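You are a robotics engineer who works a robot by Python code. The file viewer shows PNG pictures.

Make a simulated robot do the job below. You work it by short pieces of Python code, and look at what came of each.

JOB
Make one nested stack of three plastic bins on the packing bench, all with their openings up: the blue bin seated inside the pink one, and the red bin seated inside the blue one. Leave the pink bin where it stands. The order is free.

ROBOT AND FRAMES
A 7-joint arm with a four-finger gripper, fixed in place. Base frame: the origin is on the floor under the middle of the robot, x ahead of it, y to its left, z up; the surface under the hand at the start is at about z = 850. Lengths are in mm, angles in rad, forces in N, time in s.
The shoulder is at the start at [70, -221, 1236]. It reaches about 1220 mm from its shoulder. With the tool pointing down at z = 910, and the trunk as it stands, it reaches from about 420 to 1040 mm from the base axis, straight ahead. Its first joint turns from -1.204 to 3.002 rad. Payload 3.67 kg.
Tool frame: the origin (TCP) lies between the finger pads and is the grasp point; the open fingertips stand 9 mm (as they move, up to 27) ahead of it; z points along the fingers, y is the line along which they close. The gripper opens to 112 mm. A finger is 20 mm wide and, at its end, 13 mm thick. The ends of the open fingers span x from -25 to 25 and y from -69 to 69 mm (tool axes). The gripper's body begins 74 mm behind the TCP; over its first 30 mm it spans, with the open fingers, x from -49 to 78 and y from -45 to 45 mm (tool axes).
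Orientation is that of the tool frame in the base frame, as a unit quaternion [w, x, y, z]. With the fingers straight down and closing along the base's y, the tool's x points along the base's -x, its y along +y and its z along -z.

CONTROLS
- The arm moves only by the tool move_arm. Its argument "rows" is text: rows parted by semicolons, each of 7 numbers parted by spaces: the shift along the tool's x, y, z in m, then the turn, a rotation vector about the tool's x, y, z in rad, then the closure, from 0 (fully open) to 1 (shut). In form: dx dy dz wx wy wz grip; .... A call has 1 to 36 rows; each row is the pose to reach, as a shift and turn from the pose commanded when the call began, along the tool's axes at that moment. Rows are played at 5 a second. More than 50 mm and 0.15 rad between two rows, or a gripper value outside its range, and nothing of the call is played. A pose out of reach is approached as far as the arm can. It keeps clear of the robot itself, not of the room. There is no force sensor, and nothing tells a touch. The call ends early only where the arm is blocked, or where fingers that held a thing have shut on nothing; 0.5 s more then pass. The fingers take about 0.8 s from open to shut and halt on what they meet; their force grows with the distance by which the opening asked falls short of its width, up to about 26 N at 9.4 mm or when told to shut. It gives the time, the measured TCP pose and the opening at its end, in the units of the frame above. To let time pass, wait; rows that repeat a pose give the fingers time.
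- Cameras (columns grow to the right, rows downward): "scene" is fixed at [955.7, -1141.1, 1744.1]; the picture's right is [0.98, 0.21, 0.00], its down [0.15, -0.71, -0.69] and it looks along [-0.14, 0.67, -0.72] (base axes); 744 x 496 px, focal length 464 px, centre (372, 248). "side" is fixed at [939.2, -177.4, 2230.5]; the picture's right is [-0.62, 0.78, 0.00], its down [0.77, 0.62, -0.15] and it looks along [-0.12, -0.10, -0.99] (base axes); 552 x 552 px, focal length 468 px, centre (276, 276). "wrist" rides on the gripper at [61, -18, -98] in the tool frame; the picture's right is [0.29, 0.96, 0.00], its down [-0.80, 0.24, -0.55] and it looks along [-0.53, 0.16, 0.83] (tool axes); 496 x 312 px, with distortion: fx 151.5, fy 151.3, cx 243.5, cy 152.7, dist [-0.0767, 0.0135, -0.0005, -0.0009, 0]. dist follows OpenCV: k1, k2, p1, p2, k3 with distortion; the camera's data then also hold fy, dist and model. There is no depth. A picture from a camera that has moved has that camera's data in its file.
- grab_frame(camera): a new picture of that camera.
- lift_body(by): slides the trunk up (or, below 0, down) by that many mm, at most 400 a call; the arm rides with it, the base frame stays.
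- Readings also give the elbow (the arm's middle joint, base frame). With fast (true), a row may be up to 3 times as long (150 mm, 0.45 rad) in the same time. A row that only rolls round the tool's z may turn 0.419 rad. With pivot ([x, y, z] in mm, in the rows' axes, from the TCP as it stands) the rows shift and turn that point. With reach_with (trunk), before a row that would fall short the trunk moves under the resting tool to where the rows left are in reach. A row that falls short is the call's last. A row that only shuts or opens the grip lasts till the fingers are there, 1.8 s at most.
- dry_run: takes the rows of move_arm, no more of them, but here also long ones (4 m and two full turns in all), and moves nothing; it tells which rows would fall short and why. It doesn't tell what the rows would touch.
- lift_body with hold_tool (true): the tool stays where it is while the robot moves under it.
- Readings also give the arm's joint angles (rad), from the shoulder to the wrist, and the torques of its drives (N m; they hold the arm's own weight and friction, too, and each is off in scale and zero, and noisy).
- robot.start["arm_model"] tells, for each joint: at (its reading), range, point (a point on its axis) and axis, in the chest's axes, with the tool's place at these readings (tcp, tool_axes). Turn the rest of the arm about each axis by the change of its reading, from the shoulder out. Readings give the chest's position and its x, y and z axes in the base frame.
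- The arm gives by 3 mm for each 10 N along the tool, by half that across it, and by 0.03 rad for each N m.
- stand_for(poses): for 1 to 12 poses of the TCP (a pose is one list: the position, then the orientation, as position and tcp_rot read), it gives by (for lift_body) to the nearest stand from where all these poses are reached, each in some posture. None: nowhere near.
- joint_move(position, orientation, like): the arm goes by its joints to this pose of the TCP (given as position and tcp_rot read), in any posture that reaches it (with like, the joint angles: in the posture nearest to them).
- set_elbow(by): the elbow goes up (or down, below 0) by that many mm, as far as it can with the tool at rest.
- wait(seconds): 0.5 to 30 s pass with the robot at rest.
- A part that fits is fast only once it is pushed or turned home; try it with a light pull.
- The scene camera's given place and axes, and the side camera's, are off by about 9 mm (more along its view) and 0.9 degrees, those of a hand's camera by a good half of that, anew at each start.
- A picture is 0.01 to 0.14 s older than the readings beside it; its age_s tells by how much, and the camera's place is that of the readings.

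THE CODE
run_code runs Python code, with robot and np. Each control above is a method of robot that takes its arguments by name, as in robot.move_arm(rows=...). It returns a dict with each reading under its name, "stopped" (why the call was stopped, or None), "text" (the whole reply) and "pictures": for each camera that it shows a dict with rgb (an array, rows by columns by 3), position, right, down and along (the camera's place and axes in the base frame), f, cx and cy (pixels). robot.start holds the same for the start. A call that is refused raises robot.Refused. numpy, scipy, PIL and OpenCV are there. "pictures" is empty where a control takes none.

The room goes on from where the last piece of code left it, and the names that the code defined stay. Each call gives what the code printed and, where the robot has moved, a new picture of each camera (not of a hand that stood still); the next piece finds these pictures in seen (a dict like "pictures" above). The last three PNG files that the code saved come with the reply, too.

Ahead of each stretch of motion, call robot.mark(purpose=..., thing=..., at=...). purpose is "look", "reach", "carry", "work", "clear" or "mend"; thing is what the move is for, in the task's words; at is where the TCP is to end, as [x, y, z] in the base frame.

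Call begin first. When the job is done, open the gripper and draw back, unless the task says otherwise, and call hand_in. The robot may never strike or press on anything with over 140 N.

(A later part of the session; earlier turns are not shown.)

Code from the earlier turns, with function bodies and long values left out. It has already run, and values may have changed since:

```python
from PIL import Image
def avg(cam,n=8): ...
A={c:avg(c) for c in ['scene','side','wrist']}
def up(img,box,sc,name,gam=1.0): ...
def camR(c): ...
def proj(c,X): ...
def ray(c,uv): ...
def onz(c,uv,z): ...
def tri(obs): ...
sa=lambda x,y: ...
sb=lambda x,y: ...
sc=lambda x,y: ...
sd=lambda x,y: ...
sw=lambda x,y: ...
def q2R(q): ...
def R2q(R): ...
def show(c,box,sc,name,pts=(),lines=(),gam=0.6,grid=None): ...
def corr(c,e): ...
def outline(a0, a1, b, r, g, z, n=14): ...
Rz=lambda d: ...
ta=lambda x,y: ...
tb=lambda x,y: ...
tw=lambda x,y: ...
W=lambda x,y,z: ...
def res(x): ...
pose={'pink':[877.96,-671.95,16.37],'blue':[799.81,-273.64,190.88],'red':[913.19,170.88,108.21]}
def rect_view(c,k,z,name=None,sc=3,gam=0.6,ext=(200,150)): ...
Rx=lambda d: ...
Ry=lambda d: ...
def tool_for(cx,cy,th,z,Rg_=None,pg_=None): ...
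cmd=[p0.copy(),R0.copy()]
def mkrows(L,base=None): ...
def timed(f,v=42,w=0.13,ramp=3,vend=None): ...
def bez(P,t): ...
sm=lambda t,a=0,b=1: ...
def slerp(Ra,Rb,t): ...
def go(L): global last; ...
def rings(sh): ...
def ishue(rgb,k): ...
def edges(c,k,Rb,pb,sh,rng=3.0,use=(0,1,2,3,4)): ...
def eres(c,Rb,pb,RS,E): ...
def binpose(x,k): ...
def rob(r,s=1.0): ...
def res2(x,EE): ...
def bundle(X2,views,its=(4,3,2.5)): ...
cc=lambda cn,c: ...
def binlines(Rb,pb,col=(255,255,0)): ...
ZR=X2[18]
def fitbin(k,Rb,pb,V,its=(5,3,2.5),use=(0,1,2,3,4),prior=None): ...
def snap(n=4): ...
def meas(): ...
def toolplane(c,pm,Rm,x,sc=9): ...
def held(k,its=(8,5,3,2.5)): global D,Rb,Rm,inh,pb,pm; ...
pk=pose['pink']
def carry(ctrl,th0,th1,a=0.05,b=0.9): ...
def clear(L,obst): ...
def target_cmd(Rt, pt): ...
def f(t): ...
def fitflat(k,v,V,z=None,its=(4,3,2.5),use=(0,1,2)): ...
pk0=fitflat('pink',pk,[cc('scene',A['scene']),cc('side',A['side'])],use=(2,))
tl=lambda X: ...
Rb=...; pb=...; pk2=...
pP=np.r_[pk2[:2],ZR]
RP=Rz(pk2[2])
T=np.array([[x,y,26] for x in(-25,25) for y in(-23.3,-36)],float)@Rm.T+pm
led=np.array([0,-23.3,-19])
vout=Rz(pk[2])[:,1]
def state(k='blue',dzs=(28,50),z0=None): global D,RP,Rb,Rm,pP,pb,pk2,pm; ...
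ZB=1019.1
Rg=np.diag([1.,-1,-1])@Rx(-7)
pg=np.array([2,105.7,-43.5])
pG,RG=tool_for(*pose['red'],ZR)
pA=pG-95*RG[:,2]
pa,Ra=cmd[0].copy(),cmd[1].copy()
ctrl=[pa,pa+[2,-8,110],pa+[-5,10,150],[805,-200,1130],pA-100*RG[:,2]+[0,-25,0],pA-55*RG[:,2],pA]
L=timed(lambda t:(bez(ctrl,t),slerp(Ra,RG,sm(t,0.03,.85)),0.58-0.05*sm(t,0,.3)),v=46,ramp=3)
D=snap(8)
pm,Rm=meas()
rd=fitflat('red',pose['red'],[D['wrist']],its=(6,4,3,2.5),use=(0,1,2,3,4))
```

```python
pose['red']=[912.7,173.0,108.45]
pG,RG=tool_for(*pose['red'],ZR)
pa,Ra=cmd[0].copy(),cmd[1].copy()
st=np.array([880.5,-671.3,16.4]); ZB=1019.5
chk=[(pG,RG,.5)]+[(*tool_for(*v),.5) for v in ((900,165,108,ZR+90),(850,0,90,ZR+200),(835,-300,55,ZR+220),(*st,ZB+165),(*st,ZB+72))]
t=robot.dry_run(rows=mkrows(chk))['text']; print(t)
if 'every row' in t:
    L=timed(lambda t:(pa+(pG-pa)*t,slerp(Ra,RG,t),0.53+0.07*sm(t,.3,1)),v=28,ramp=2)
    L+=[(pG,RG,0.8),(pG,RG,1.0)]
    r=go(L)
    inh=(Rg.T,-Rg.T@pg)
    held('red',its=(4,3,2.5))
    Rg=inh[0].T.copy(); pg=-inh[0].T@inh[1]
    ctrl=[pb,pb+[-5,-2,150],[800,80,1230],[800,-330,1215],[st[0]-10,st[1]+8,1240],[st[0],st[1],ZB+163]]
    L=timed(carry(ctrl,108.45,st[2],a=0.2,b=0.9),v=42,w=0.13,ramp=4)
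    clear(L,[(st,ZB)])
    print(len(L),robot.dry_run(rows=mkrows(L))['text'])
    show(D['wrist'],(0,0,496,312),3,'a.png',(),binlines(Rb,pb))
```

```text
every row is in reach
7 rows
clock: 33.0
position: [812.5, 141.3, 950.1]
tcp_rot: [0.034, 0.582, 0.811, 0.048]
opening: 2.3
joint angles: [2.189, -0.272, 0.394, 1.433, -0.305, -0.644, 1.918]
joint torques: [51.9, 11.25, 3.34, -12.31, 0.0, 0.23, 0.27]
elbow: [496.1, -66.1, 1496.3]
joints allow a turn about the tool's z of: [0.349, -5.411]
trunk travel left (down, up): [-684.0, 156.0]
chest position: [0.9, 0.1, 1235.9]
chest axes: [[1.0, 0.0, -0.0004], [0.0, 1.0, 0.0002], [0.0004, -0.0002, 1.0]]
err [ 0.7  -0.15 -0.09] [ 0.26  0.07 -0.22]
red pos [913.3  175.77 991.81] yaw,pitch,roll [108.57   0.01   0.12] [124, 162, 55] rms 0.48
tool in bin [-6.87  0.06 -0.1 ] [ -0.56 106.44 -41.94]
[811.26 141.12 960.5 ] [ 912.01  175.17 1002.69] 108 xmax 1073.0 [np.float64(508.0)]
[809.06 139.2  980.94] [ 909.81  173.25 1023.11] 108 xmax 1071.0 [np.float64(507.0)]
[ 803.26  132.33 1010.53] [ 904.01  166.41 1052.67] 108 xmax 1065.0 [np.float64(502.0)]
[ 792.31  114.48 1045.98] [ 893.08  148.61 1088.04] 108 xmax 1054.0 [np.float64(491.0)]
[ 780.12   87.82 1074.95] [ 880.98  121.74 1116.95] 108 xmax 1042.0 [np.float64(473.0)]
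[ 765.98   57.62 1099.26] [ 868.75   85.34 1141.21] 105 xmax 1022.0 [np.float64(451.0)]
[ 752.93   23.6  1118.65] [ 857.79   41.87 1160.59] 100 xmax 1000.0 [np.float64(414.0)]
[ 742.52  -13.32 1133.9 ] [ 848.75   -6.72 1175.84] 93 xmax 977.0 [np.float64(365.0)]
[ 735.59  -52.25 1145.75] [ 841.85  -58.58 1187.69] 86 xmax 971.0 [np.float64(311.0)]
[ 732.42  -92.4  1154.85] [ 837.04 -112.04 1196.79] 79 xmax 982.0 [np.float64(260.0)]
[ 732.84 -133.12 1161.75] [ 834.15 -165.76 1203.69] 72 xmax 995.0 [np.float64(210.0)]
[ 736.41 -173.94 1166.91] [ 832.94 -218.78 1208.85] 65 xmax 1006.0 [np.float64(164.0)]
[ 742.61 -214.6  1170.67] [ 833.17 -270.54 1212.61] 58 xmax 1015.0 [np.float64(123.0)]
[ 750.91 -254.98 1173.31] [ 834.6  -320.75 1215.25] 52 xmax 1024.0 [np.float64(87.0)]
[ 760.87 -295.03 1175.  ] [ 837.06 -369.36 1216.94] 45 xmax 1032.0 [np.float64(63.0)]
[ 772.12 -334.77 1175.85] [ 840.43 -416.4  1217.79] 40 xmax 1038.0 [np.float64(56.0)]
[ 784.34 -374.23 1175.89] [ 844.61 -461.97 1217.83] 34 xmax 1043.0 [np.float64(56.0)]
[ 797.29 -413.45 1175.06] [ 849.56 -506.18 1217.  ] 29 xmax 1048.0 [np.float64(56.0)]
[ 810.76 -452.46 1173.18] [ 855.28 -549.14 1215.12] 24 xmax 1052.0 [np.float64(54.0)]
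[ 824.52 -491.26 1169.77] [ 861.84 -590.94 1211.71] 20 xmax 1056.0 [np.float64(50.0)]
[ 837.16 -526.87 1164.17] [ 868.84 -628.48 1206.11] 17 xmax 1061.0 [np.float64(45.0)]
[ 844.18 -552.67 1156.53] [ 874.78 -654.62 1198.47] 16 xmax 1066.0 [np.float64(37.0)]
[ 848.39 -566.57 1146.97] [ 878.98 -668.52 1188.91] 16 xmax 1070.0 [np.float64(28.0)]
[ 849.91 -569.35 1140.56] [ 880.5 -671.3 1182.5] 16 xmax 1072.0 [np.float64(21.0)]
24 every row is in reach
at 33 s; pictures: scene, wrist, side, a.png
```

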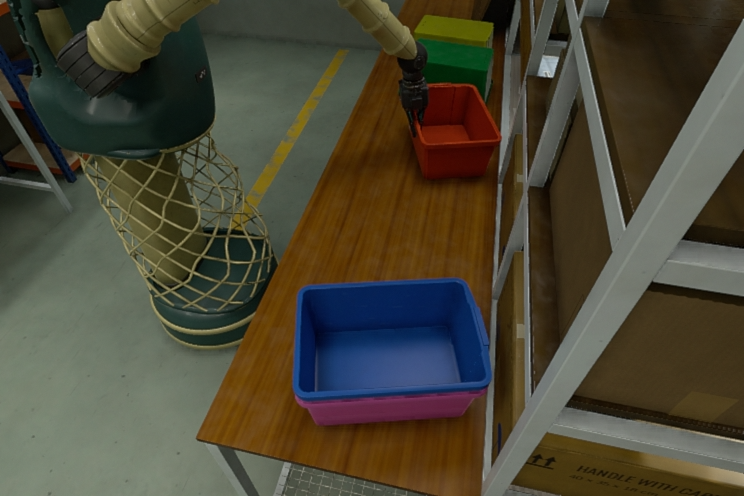

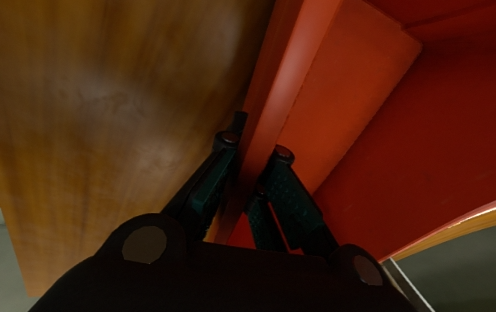

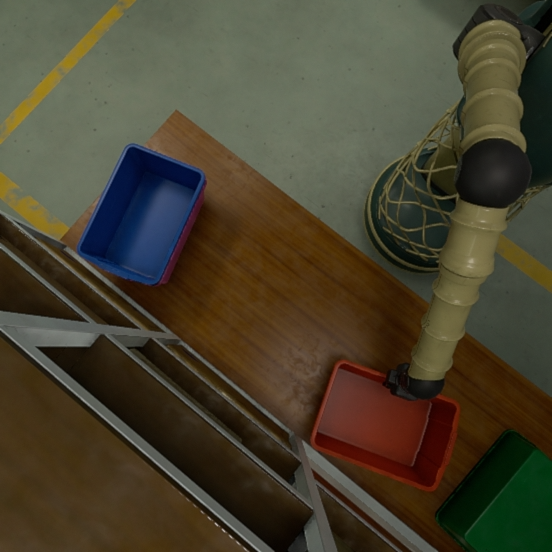

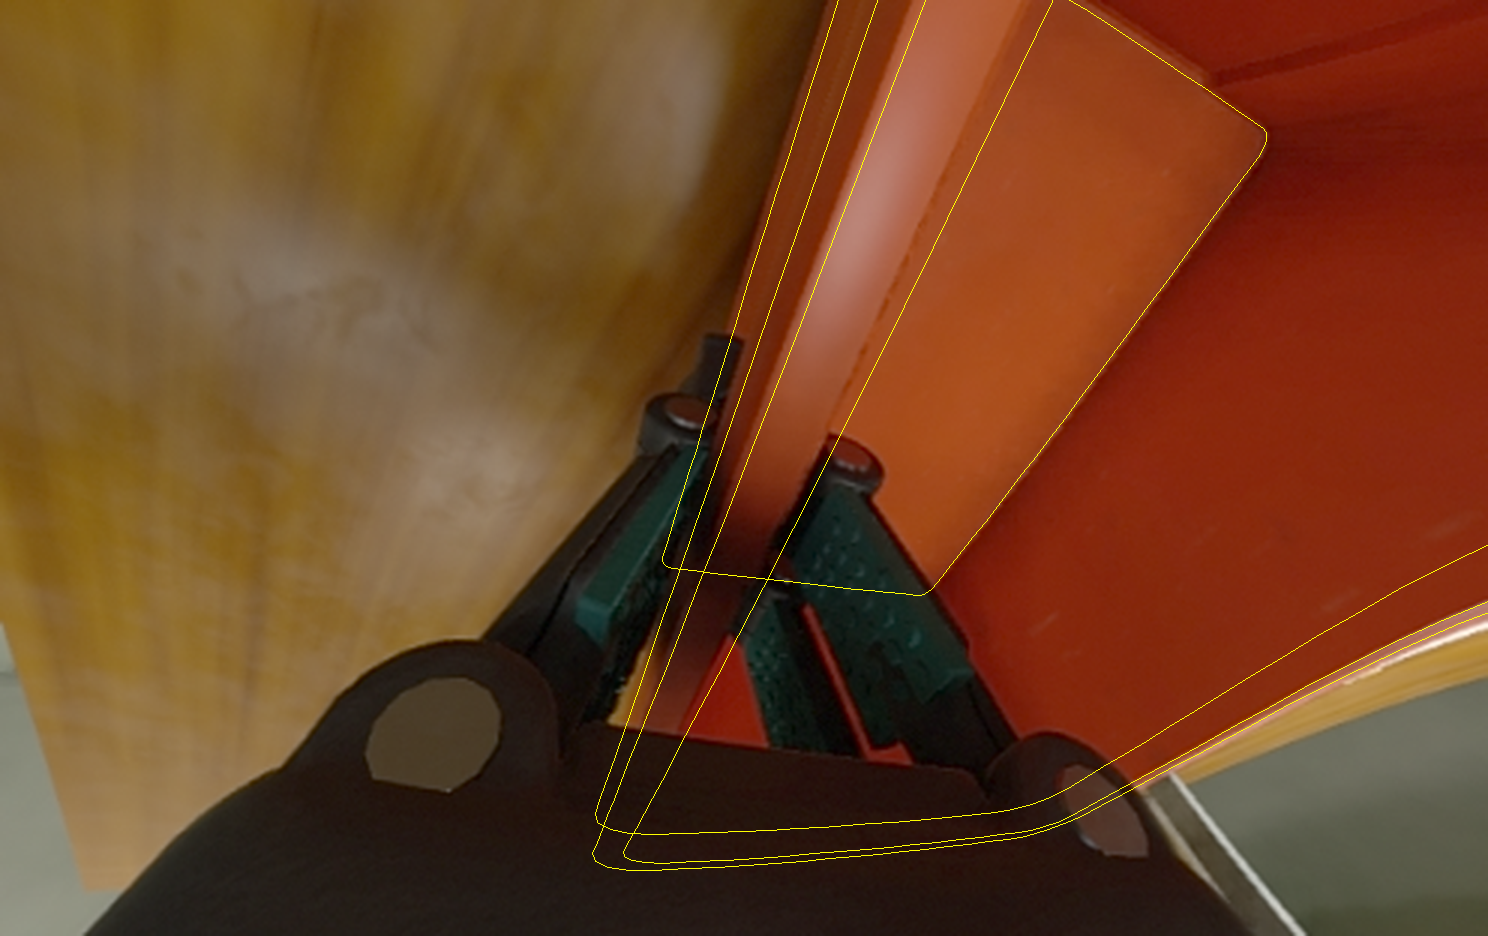

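```python
robot.mark(purpose='carry',thing='red bin',at=tool_for(*st,ZB+73)[0].tolist())
r=go(L)
held('red')
LL=binlines(Rb,pb)+binlines(Rz(st[2]),np.r_[st[:2],ZB],col=(0,255,0))
show(D['wrist'],(0,0,496,312),3,'a.png',(),LL)
show(D['scene'],(260,170,540,450),4,'b.png',(),LL)
```

```text
24 rows
clock: 38.9
position: [850.4, -569.8, 1141.2]
tcp_rot: [0.056, 0.988, 0.143, 0.007]
opening: 2.3
joint angles: [2.361, 0.255, -0.321, 1.276, -0.044, -0.984, 2.475]
joint torques: [52.74, -14.55, -1.22, -16.48, -0.3, 0.48, 0.14]
elbow: [445.2, -362.7, 1567.6]
joints allow a turn about the tool's z of: [1.047, -6.109]
trunk travel left (down, up): [-684.0, 156.0]
chest position: [0.0, -1.5, 1236.8]
chest axes: [[1.0, 0.0, -0.0005], [0.0, 1.0, 0.0006], [0.0005, -0.0006, 1.0]]
err [ 0.49 -0.45  0.64] [ 0.4  -0.18  0.02]
red pos [ 879.44 -670.35 1182.56] yaw,pitch,roll [16.63  0.17  0.34] [208, 157, 68] rms 0.5
tool in bin [-6.81  0.03  0.17] [  1.07 104.41 -41.98]
at 39 s; pictures: scene, wrist, side, a.png, b.png
```

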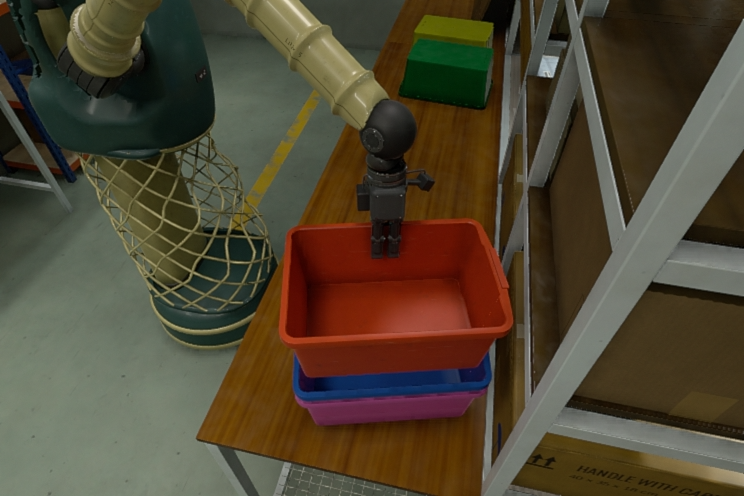

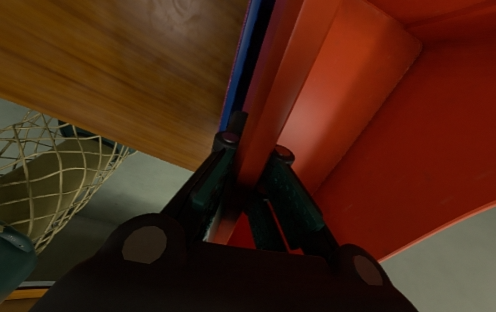

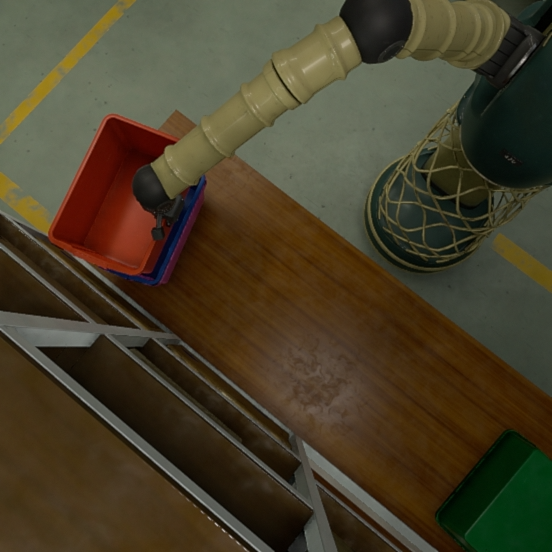

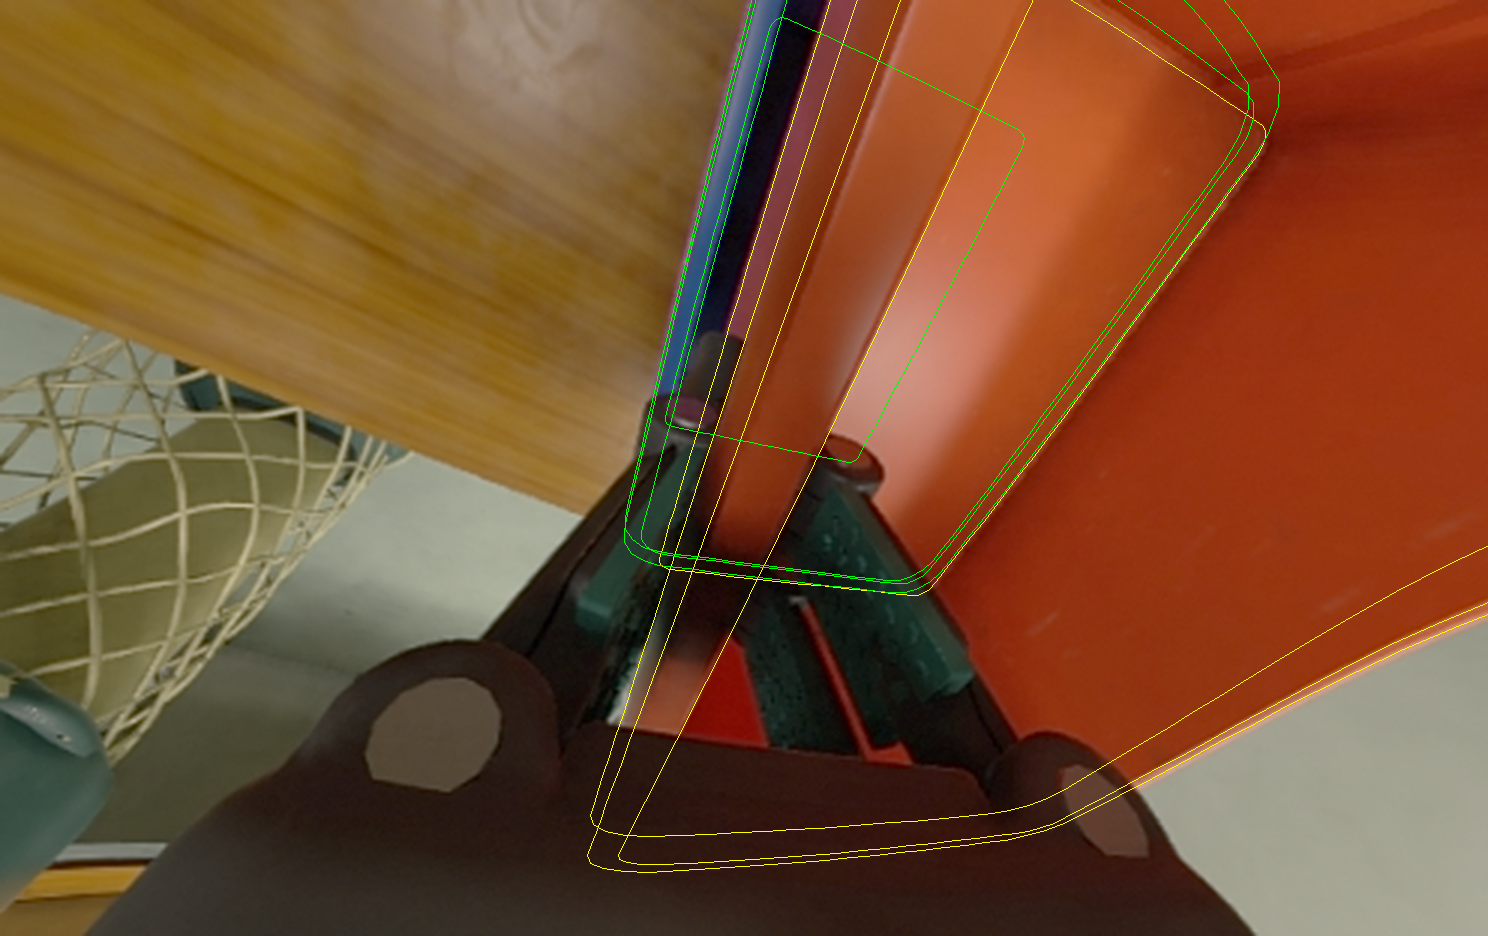

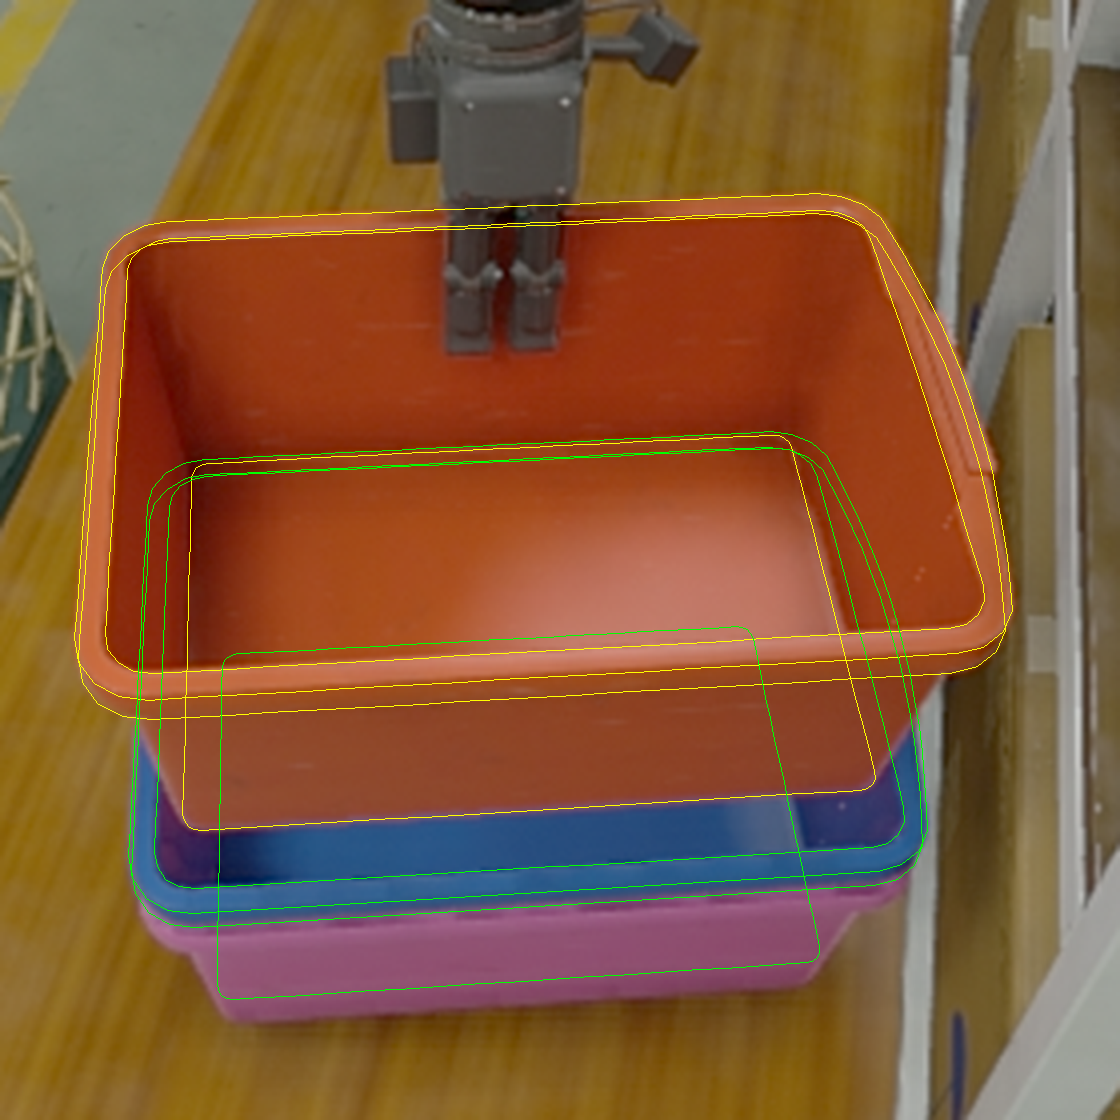

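```python
pT,RT=target_cmd(Rz(st[2]),np.array([st[0],st[1],ZB+73])); pT[2]=ZB+30.5
pa,Ra=cmd[0].copy(),cmd[1].copy()
def f(t):
    u=sm(t,0,.5); p=pa+(pT-pa)*[u,u,t]; return p,slerp(Ra,RT,u),1.0
L1=timed(f,v=20,ramp=3)
ledge=pT+RT@[0,-7,-19]; RS_=Rz(st[2]); pS=np.r_[st[:2],ZB]
L2=[(pT,RT,1-14/112)]
for t in (0.12,0.33,0.58,0.82,1.0):
    o=14+32*t; R=RT@Rx(28*t); L2.append((ledge+[0,0,1.0*t]-R@[0,-o/2,-19],R,1-o/112))
for p,R,g in L2:
    h=56*(1-g); print([RS_.T@(p+R@q-pS) for q in([0,-h,-19],[0,-h,27],[0,-h-13,26],[0,h,27])])
t=robot.dry_run(rows=mkrows(L1+L2+[(L2[-1][0]+[0,0,80],L2[-1][1],0.3),(pT+[-60,20,170],RT@Rx(7),0)]))['text']; print(t)
if 'every row' in t:
    r=go(L1)
    held('red',its=(4,3,2.5))
    ok=np.linalg.norm(pb[:2]-st[:2])<5 and abs(pb[2]-ZB-73)<6 and r['stopped'] is None
    print(ok)
    if ok:
        robot.mark(purpose='clear',thing='red bin',at=L2[-1][0].tolist())
        r=go(L2)
        state('red',dzs=(50,26),z0=ZB)
```

```text
[array([  0.85, 114.02,  48.47]), array([  1.01, 108.25,   2.84]), array([  1.04, 121.27,   2.2 ]), array([ 0.97, 94.36,  4.59])]
[array([  0.85, 114.02,  48.59]), array([  1.01, 110.94,   2.7 ]), array([  1.04, 123.97,   2.82]), array([ 0.97, 93.14,  3.89])]
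[array([  0.85, 114.02,  48.8 ]), array([  1.02, 115.65,   2.83]), array([  1.05, 128.61,   4.29]), array([ 0.97, 91.11,  1.96])]
[array([  0.85, 114.02,  49.05]), array([  1.03, 121.24,   3.62]), array([  1.05, 133.93,   6.65]), array([ 0.98, 89.09, -1.49])]
[array([  0.85, 114.02,  49.29]), array([  1.04, 126.51,   5.02]), array([  1.05, 138.75,   9.51]), array([ 1.  , 87.78, -5.9 ])]
[array([  0.85, 114.02,  49.47]), array([  1.04, 130.35,   6.47]), array([  1.05, 142.15,  12.02]), array([ 1.01, 87.35, -9.86])]
every row is in reach
7 rows
clock: 40.8
position: [852.8, -569.6, 1051.3]
tcp_rot: [0.059, 0.988, 0.143, 0.011]
opening: 2.3
joint angles: [2.269, 0.272, -0.3, 1.309, -0.038, -0.85, 2.484]
joint torques: [53.19, -12.82, -1.2, -15.26, -0.26, 0.5, 0.13]
elbow: [473.0, -369.6, 1529.7]
joints allow a turn about the tool's z of: [1.047, -6.109]
trunk travel left (down, up): [-684.0, 156.0]
chest position: [1.2, -0.6, 1235.1]
chest axes: [[1.0, 0.0, -0.0005], [0.0, 1.0, 0.0008], [0.0005, -0.0008, 1.0]]
err [1.   1.01 1.3 ] [ 0.33  0.09 -0.2 ]
red pos [ 880.96 -671.4  1093.47] yaw,pitch,roll [16.59 -0.33 -0.07] [187, 130, 57] rms 0.53
tool in bin [-6.81 -0.06  0.1 ] [  1.84 105.65 -42.05]
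True
6 rows
clock: 42.7
position: [853.2, -575.0, 1044.1]
tcp_rot: [-0.18, 0.973, 0.141, -0.025]
opening: 46.0
joint angles: [2.138, 0.496, -0.12, 1.002, 0.115, -1.321, 2.342]
joint torques: [53.01, -15.71, 4.19, -14.78, 0.53, -0.4, 0.07]
elbow: [478.2, -473.9, 1448.0]
joints allow a turn about the tool's z of: [0.873, -5.76]
trunk travel left (down, up): [-684.0, 156.0]
chest position: [1.2, -0.3, 1235.1]
chest axes: [[1.0, 0.0, -0.0005], [0.0, 1.0, 0.0005], [0.0005, -0.0005, 1.0]]
err [-0.15  0.82  1.06] [ 0.15 -0.16 -0.15]
pink [ 880.05 -669.98   16.56] [27, 24] 0.33
red pos [ 876.8  -655.44 1048.76] yaw,pitch,roll [16.77  0.   -4.51] [134, 83, 42] rms 0.56
red pos [ 880.33 -669.08 1045.44] yaw,pitch,roll [16.37 -0.33  0.32] [180, 106, 74] rms 0.5
ledge [  1.3  113.39  50.57]
tip_in [  1.41 129.83   7.61]
tcp [ 1.33 98.7  24.6 ]
lip [  1.   120.87  11.61] centre [ 0.53  0.78 25.94]
at 43 s; pictures: scene, wrist, side, a.png, b.png
```

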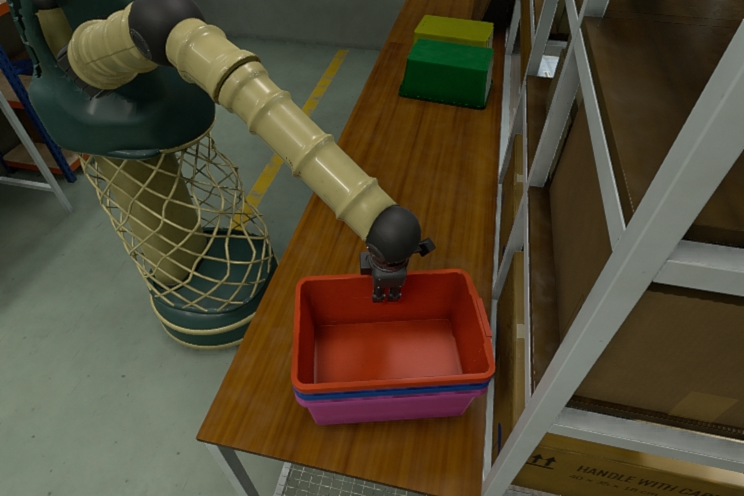

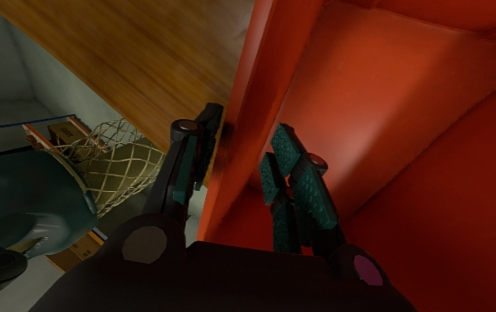

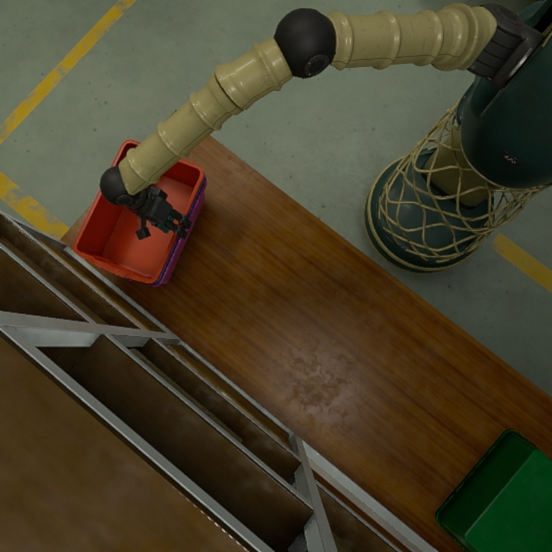

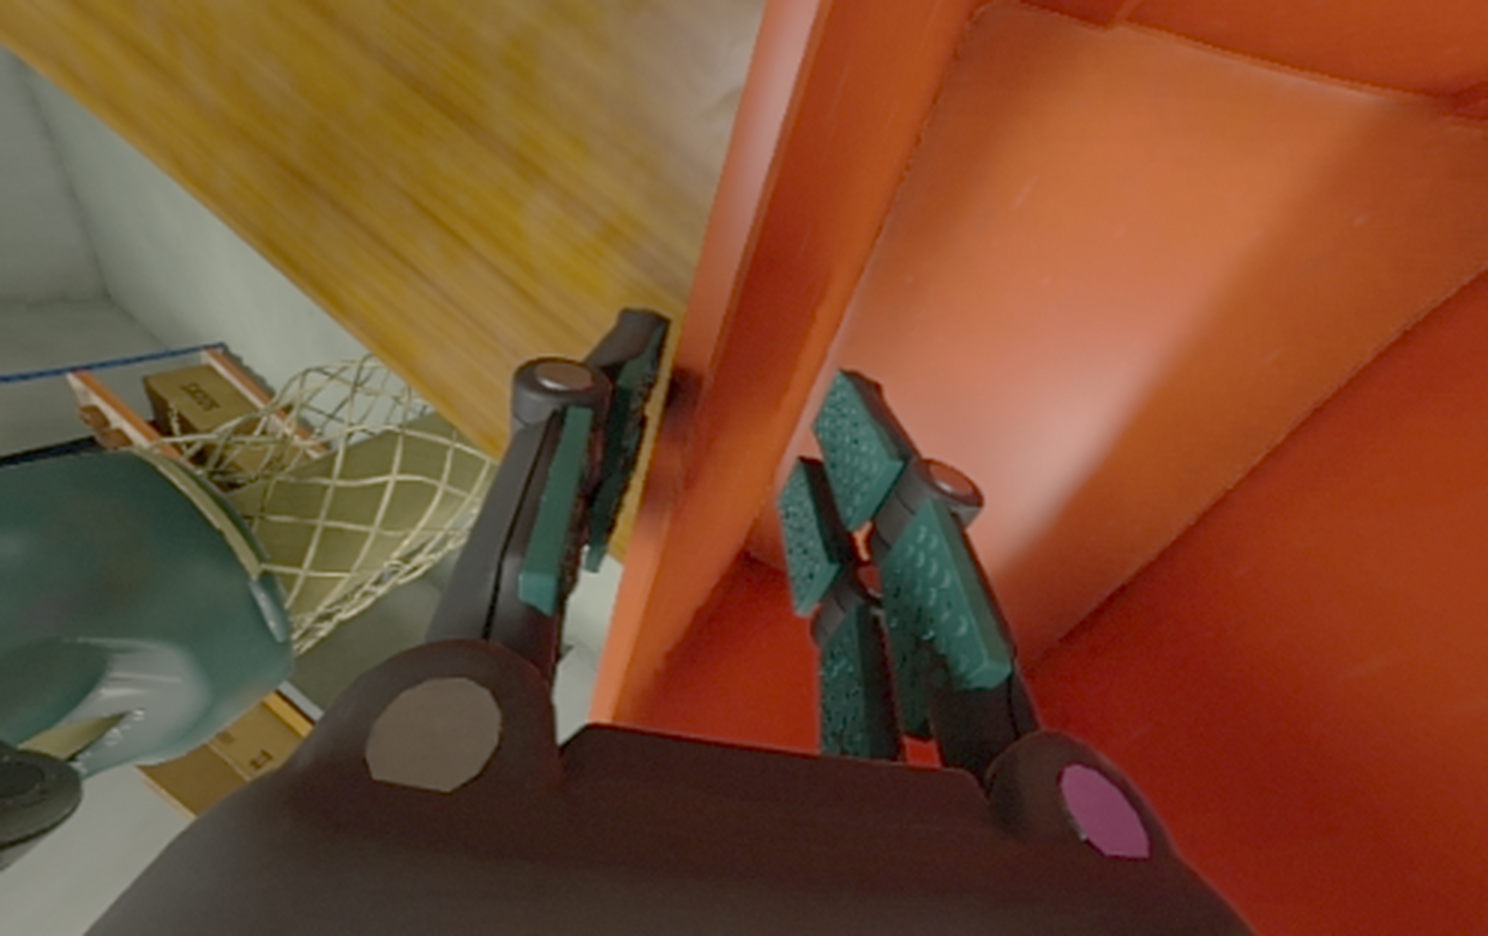

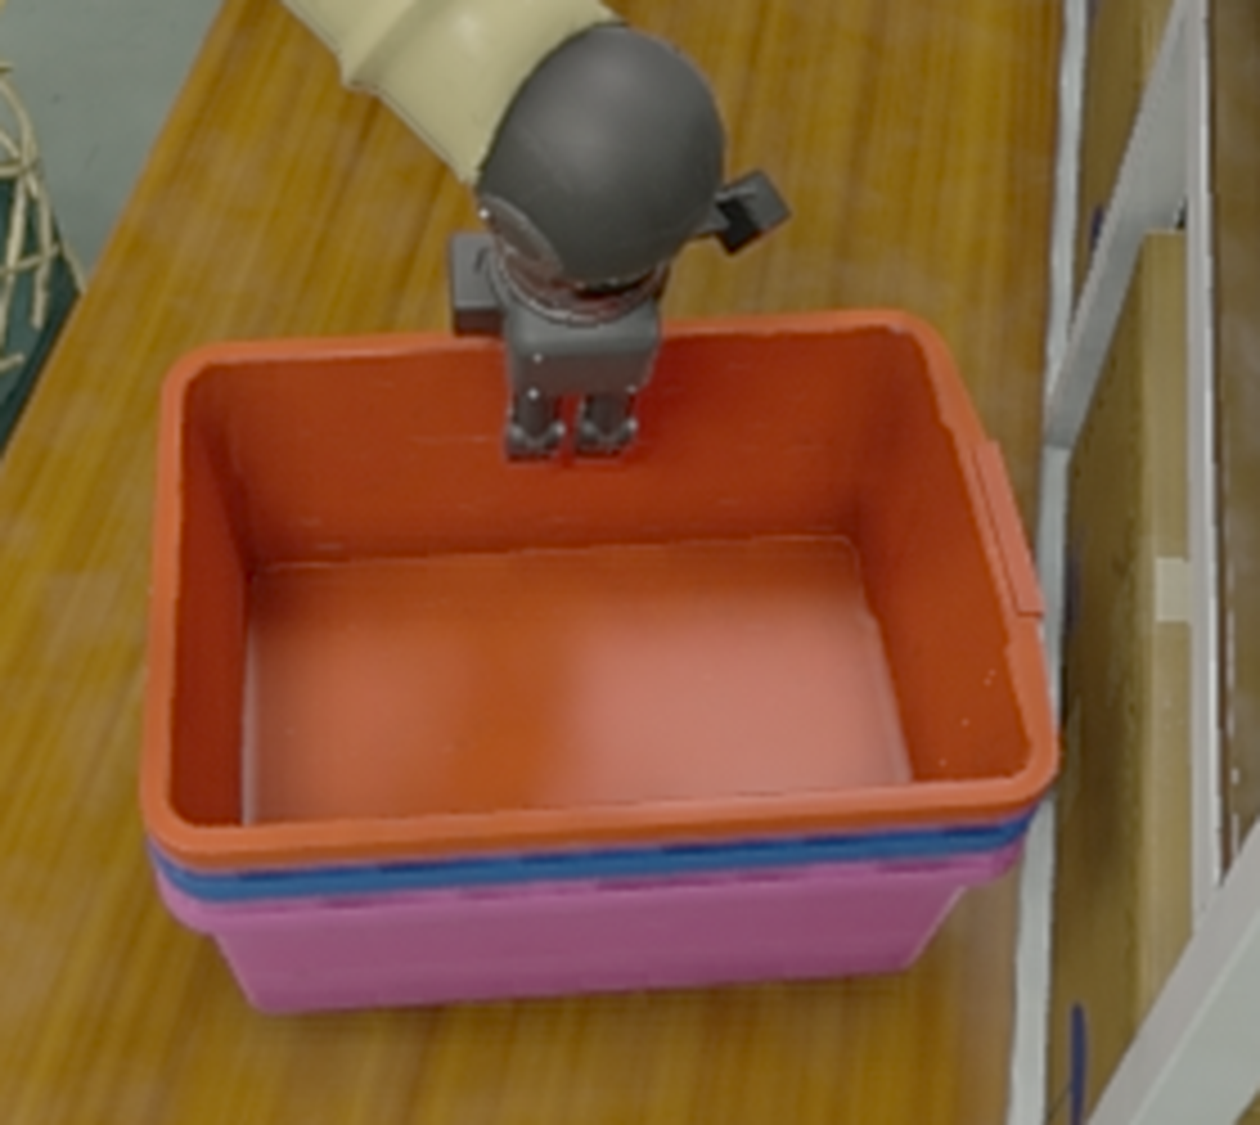

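```python
pa,Ra=cmd[0].copy(),cmd[1].copy()
pE=np.array([790,-500,1215.]); RE=Rz(st[2])@np.diag([1.,-1,-1])
ctrl=[pa,pa+[1,-5,110],pE]
L=timed(lambda t:(bez(ctrl,t),slerp(Ra,RE,sm(t,0.1,1)),0.58*(1-sm(t,0,.9))),v=40,ramp=3)
t=robot.dry_run(rows=mkrows(L))['text']; print(t)
robot.mark(purpose='clear',thing='red bin',at=pE.tolist())
r=go(L)
D=snap(8)
fitflat('pink',pk0,[D['scene'],D['side']],use=(2,)); print('start',pk0)
Rb,pb=fitbin('red',Rz(16.4),np.array([880,-670,1045.5]),list(D.values()),its=(3,2.5,2.5),use=(0,3,4))
show(D['wrist'],(150,0,496,260),4,'a.png',gam=.55)
show(D['scene'],(260,230,540,450),4.5,'b.png')
dd=np.abs(D['scene']['rgb']-A['scene']['rgb']).max(2); Image.fromarray(np.clip(dd*4,0,255).astype(np.uint8)).save('c.png')
```

```text
every row is in reach
8 rows
clock: 44.7
position: [790.3, -500.3, 1216.3]
tcp_rot: [0.0, 0.99, 0.141, 0.003]
opening: 111.8
joint angles: [2.557, 0.227, -0.286, 1.452, -0.024, -1.063, 2.508]
joint torques: [44.43, -13.75, 1.74, -15.48, 0.09, 0.01, 0.13]
elbow: [379.1, -350.4, 1639.9]
joints allow a turn about the tool's z of: [1.047, -6.109]
trunk travel left (down, up): [-684.0, 156.0]
chest position: [-0.1, -0.3, 1236.9]
chest axes: [[1.0, -0.0001, -0.0003], [0.0001, 1.0, 0.0006], [0.0003, -0.0006, 1.0]]
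err [ 0.3 -0.3  1.3] [-0.05  0.34  0.19]
pink [ 880.25 -670.01   16.63] [27, 18] 0.3
start [ 877.96 -670.8    16.13]
red pos [ 880.48 -668.89 1043.81] yaw,pitch,roll [16.49 -0.15  0.31] [182, 108, 126] rms 0.48
at 45 s; pictures: scene, wrist, side, a.png, b.png, c.png
```

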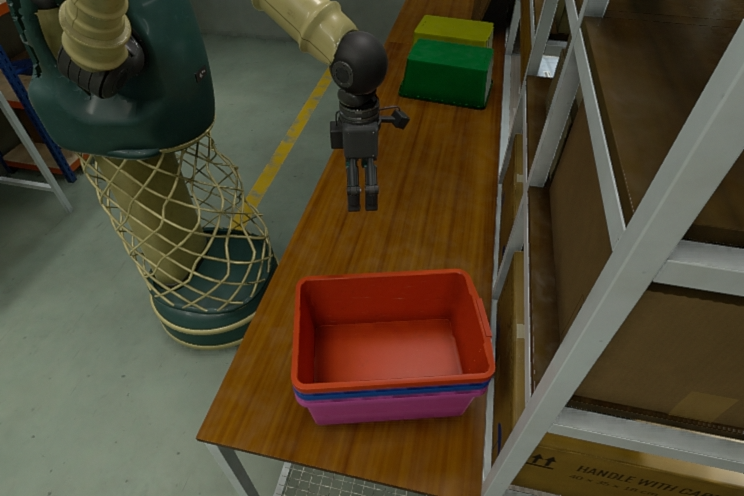

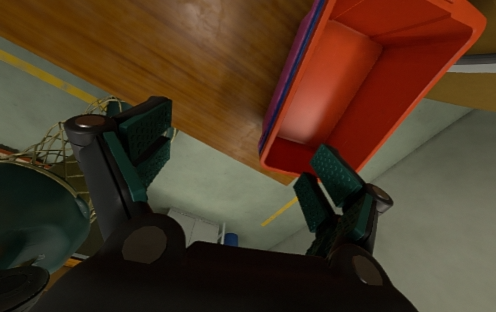

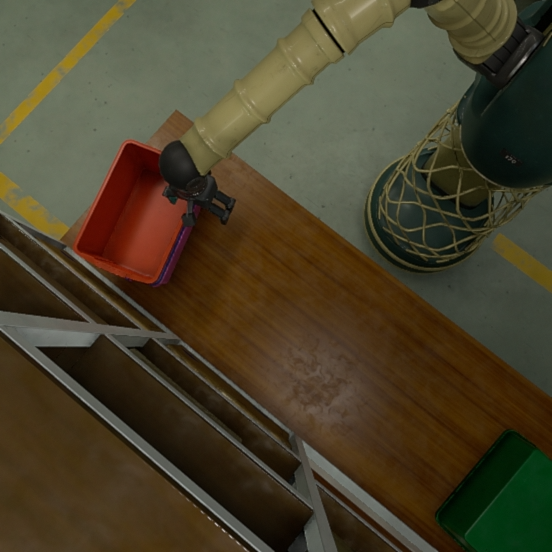

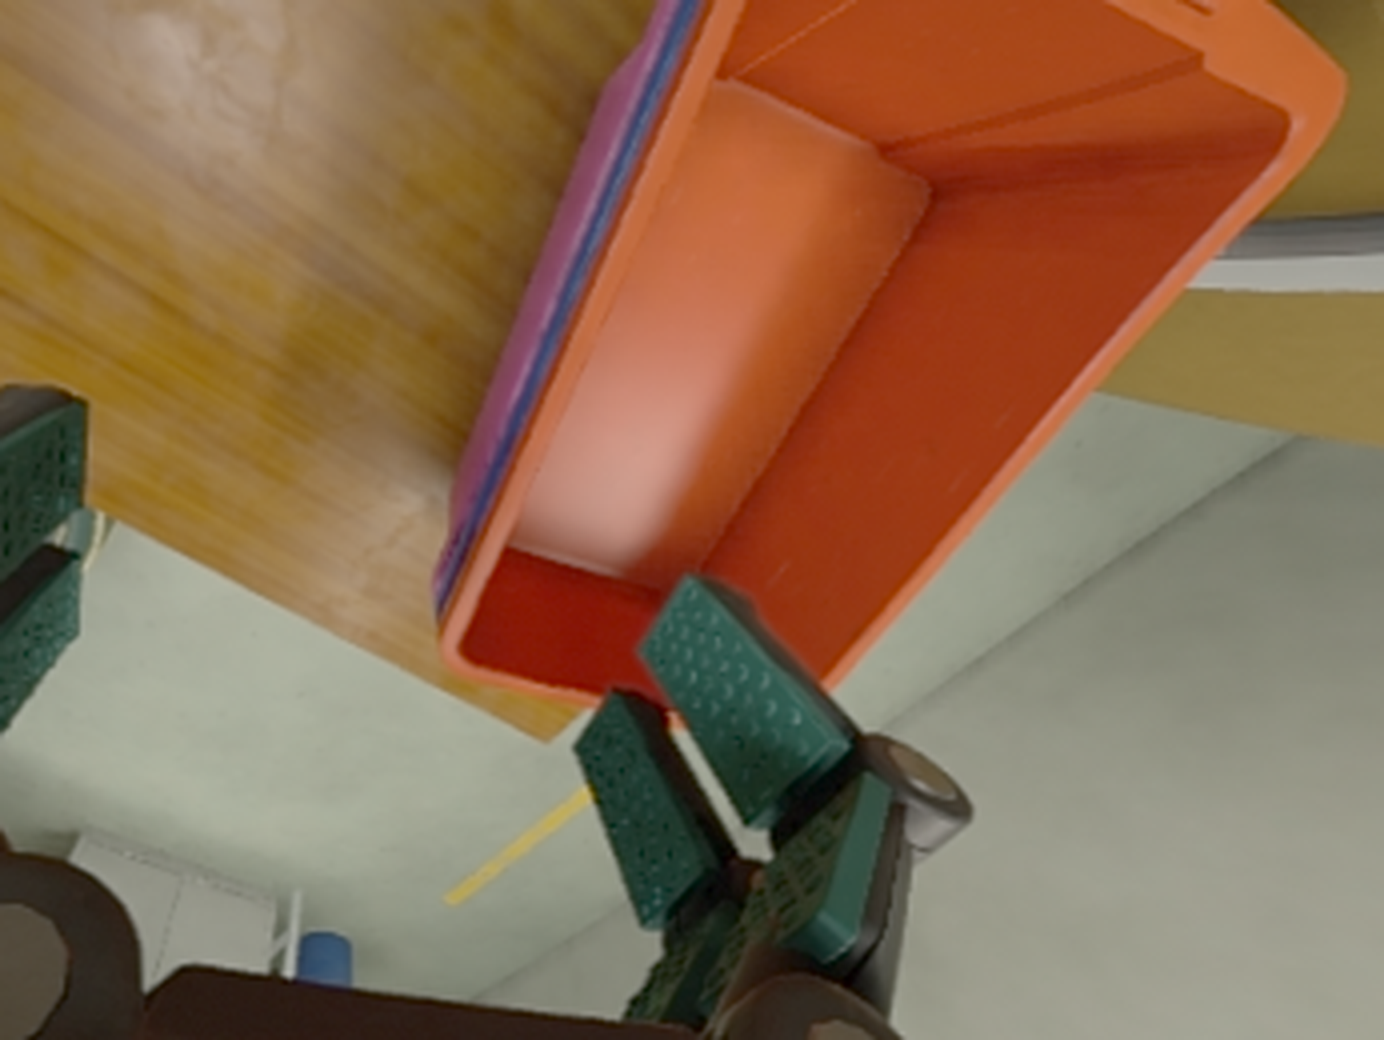

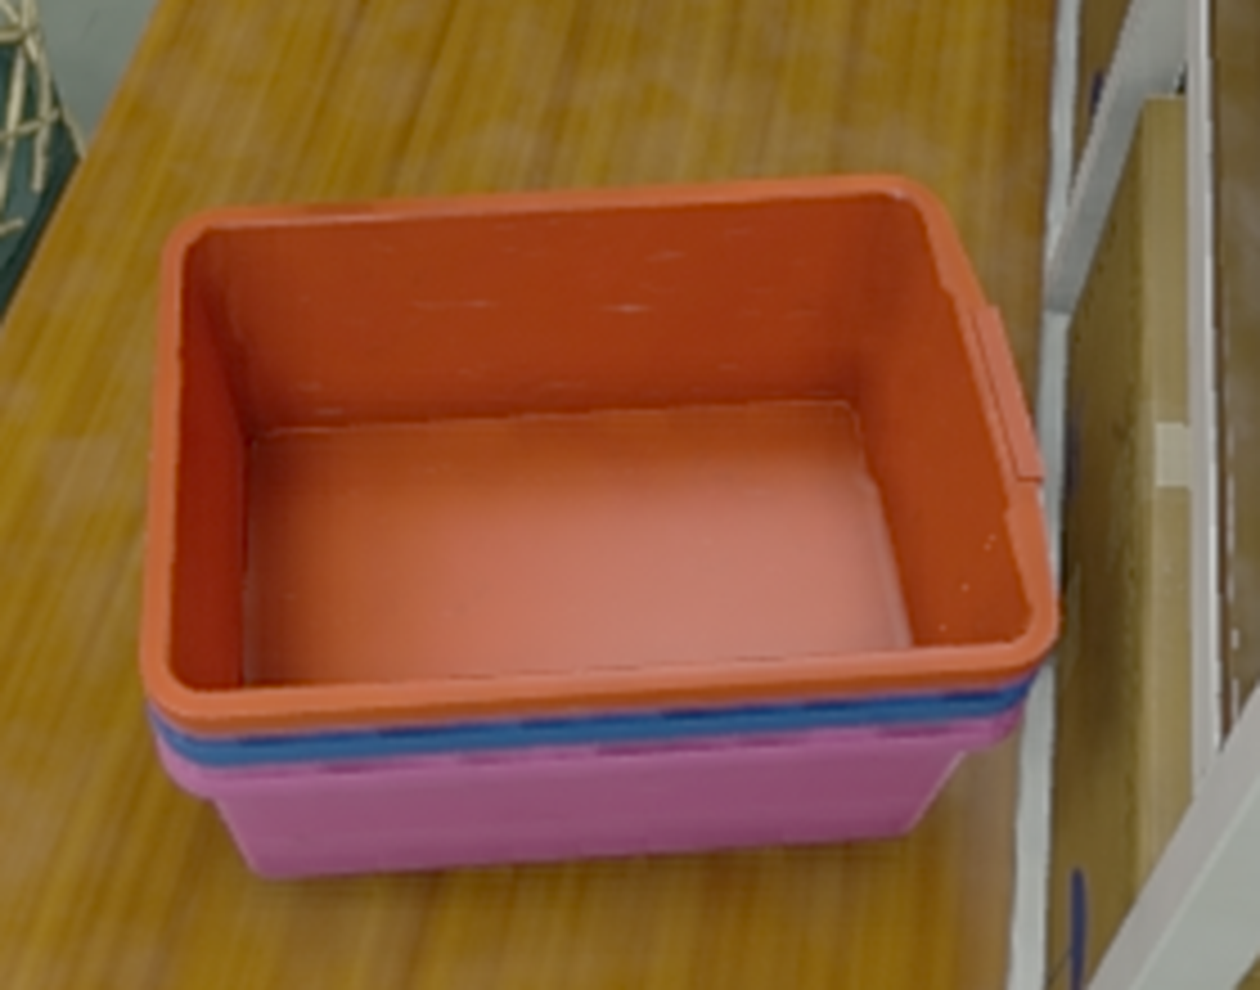

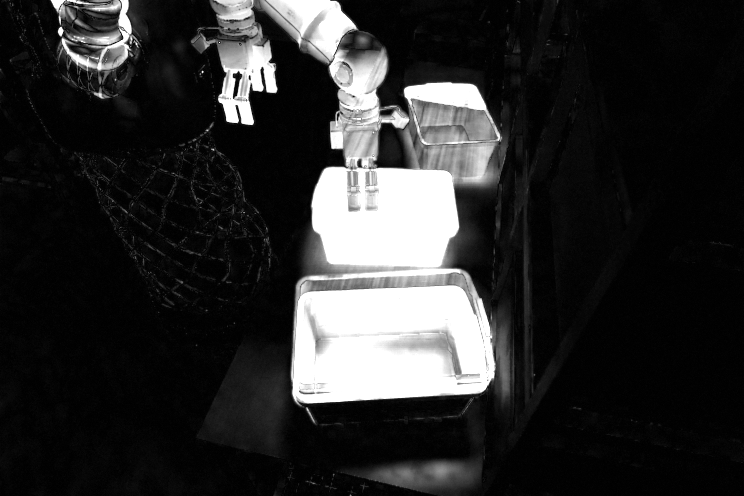

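Request:
hand_in()

```text
Handed in.
```

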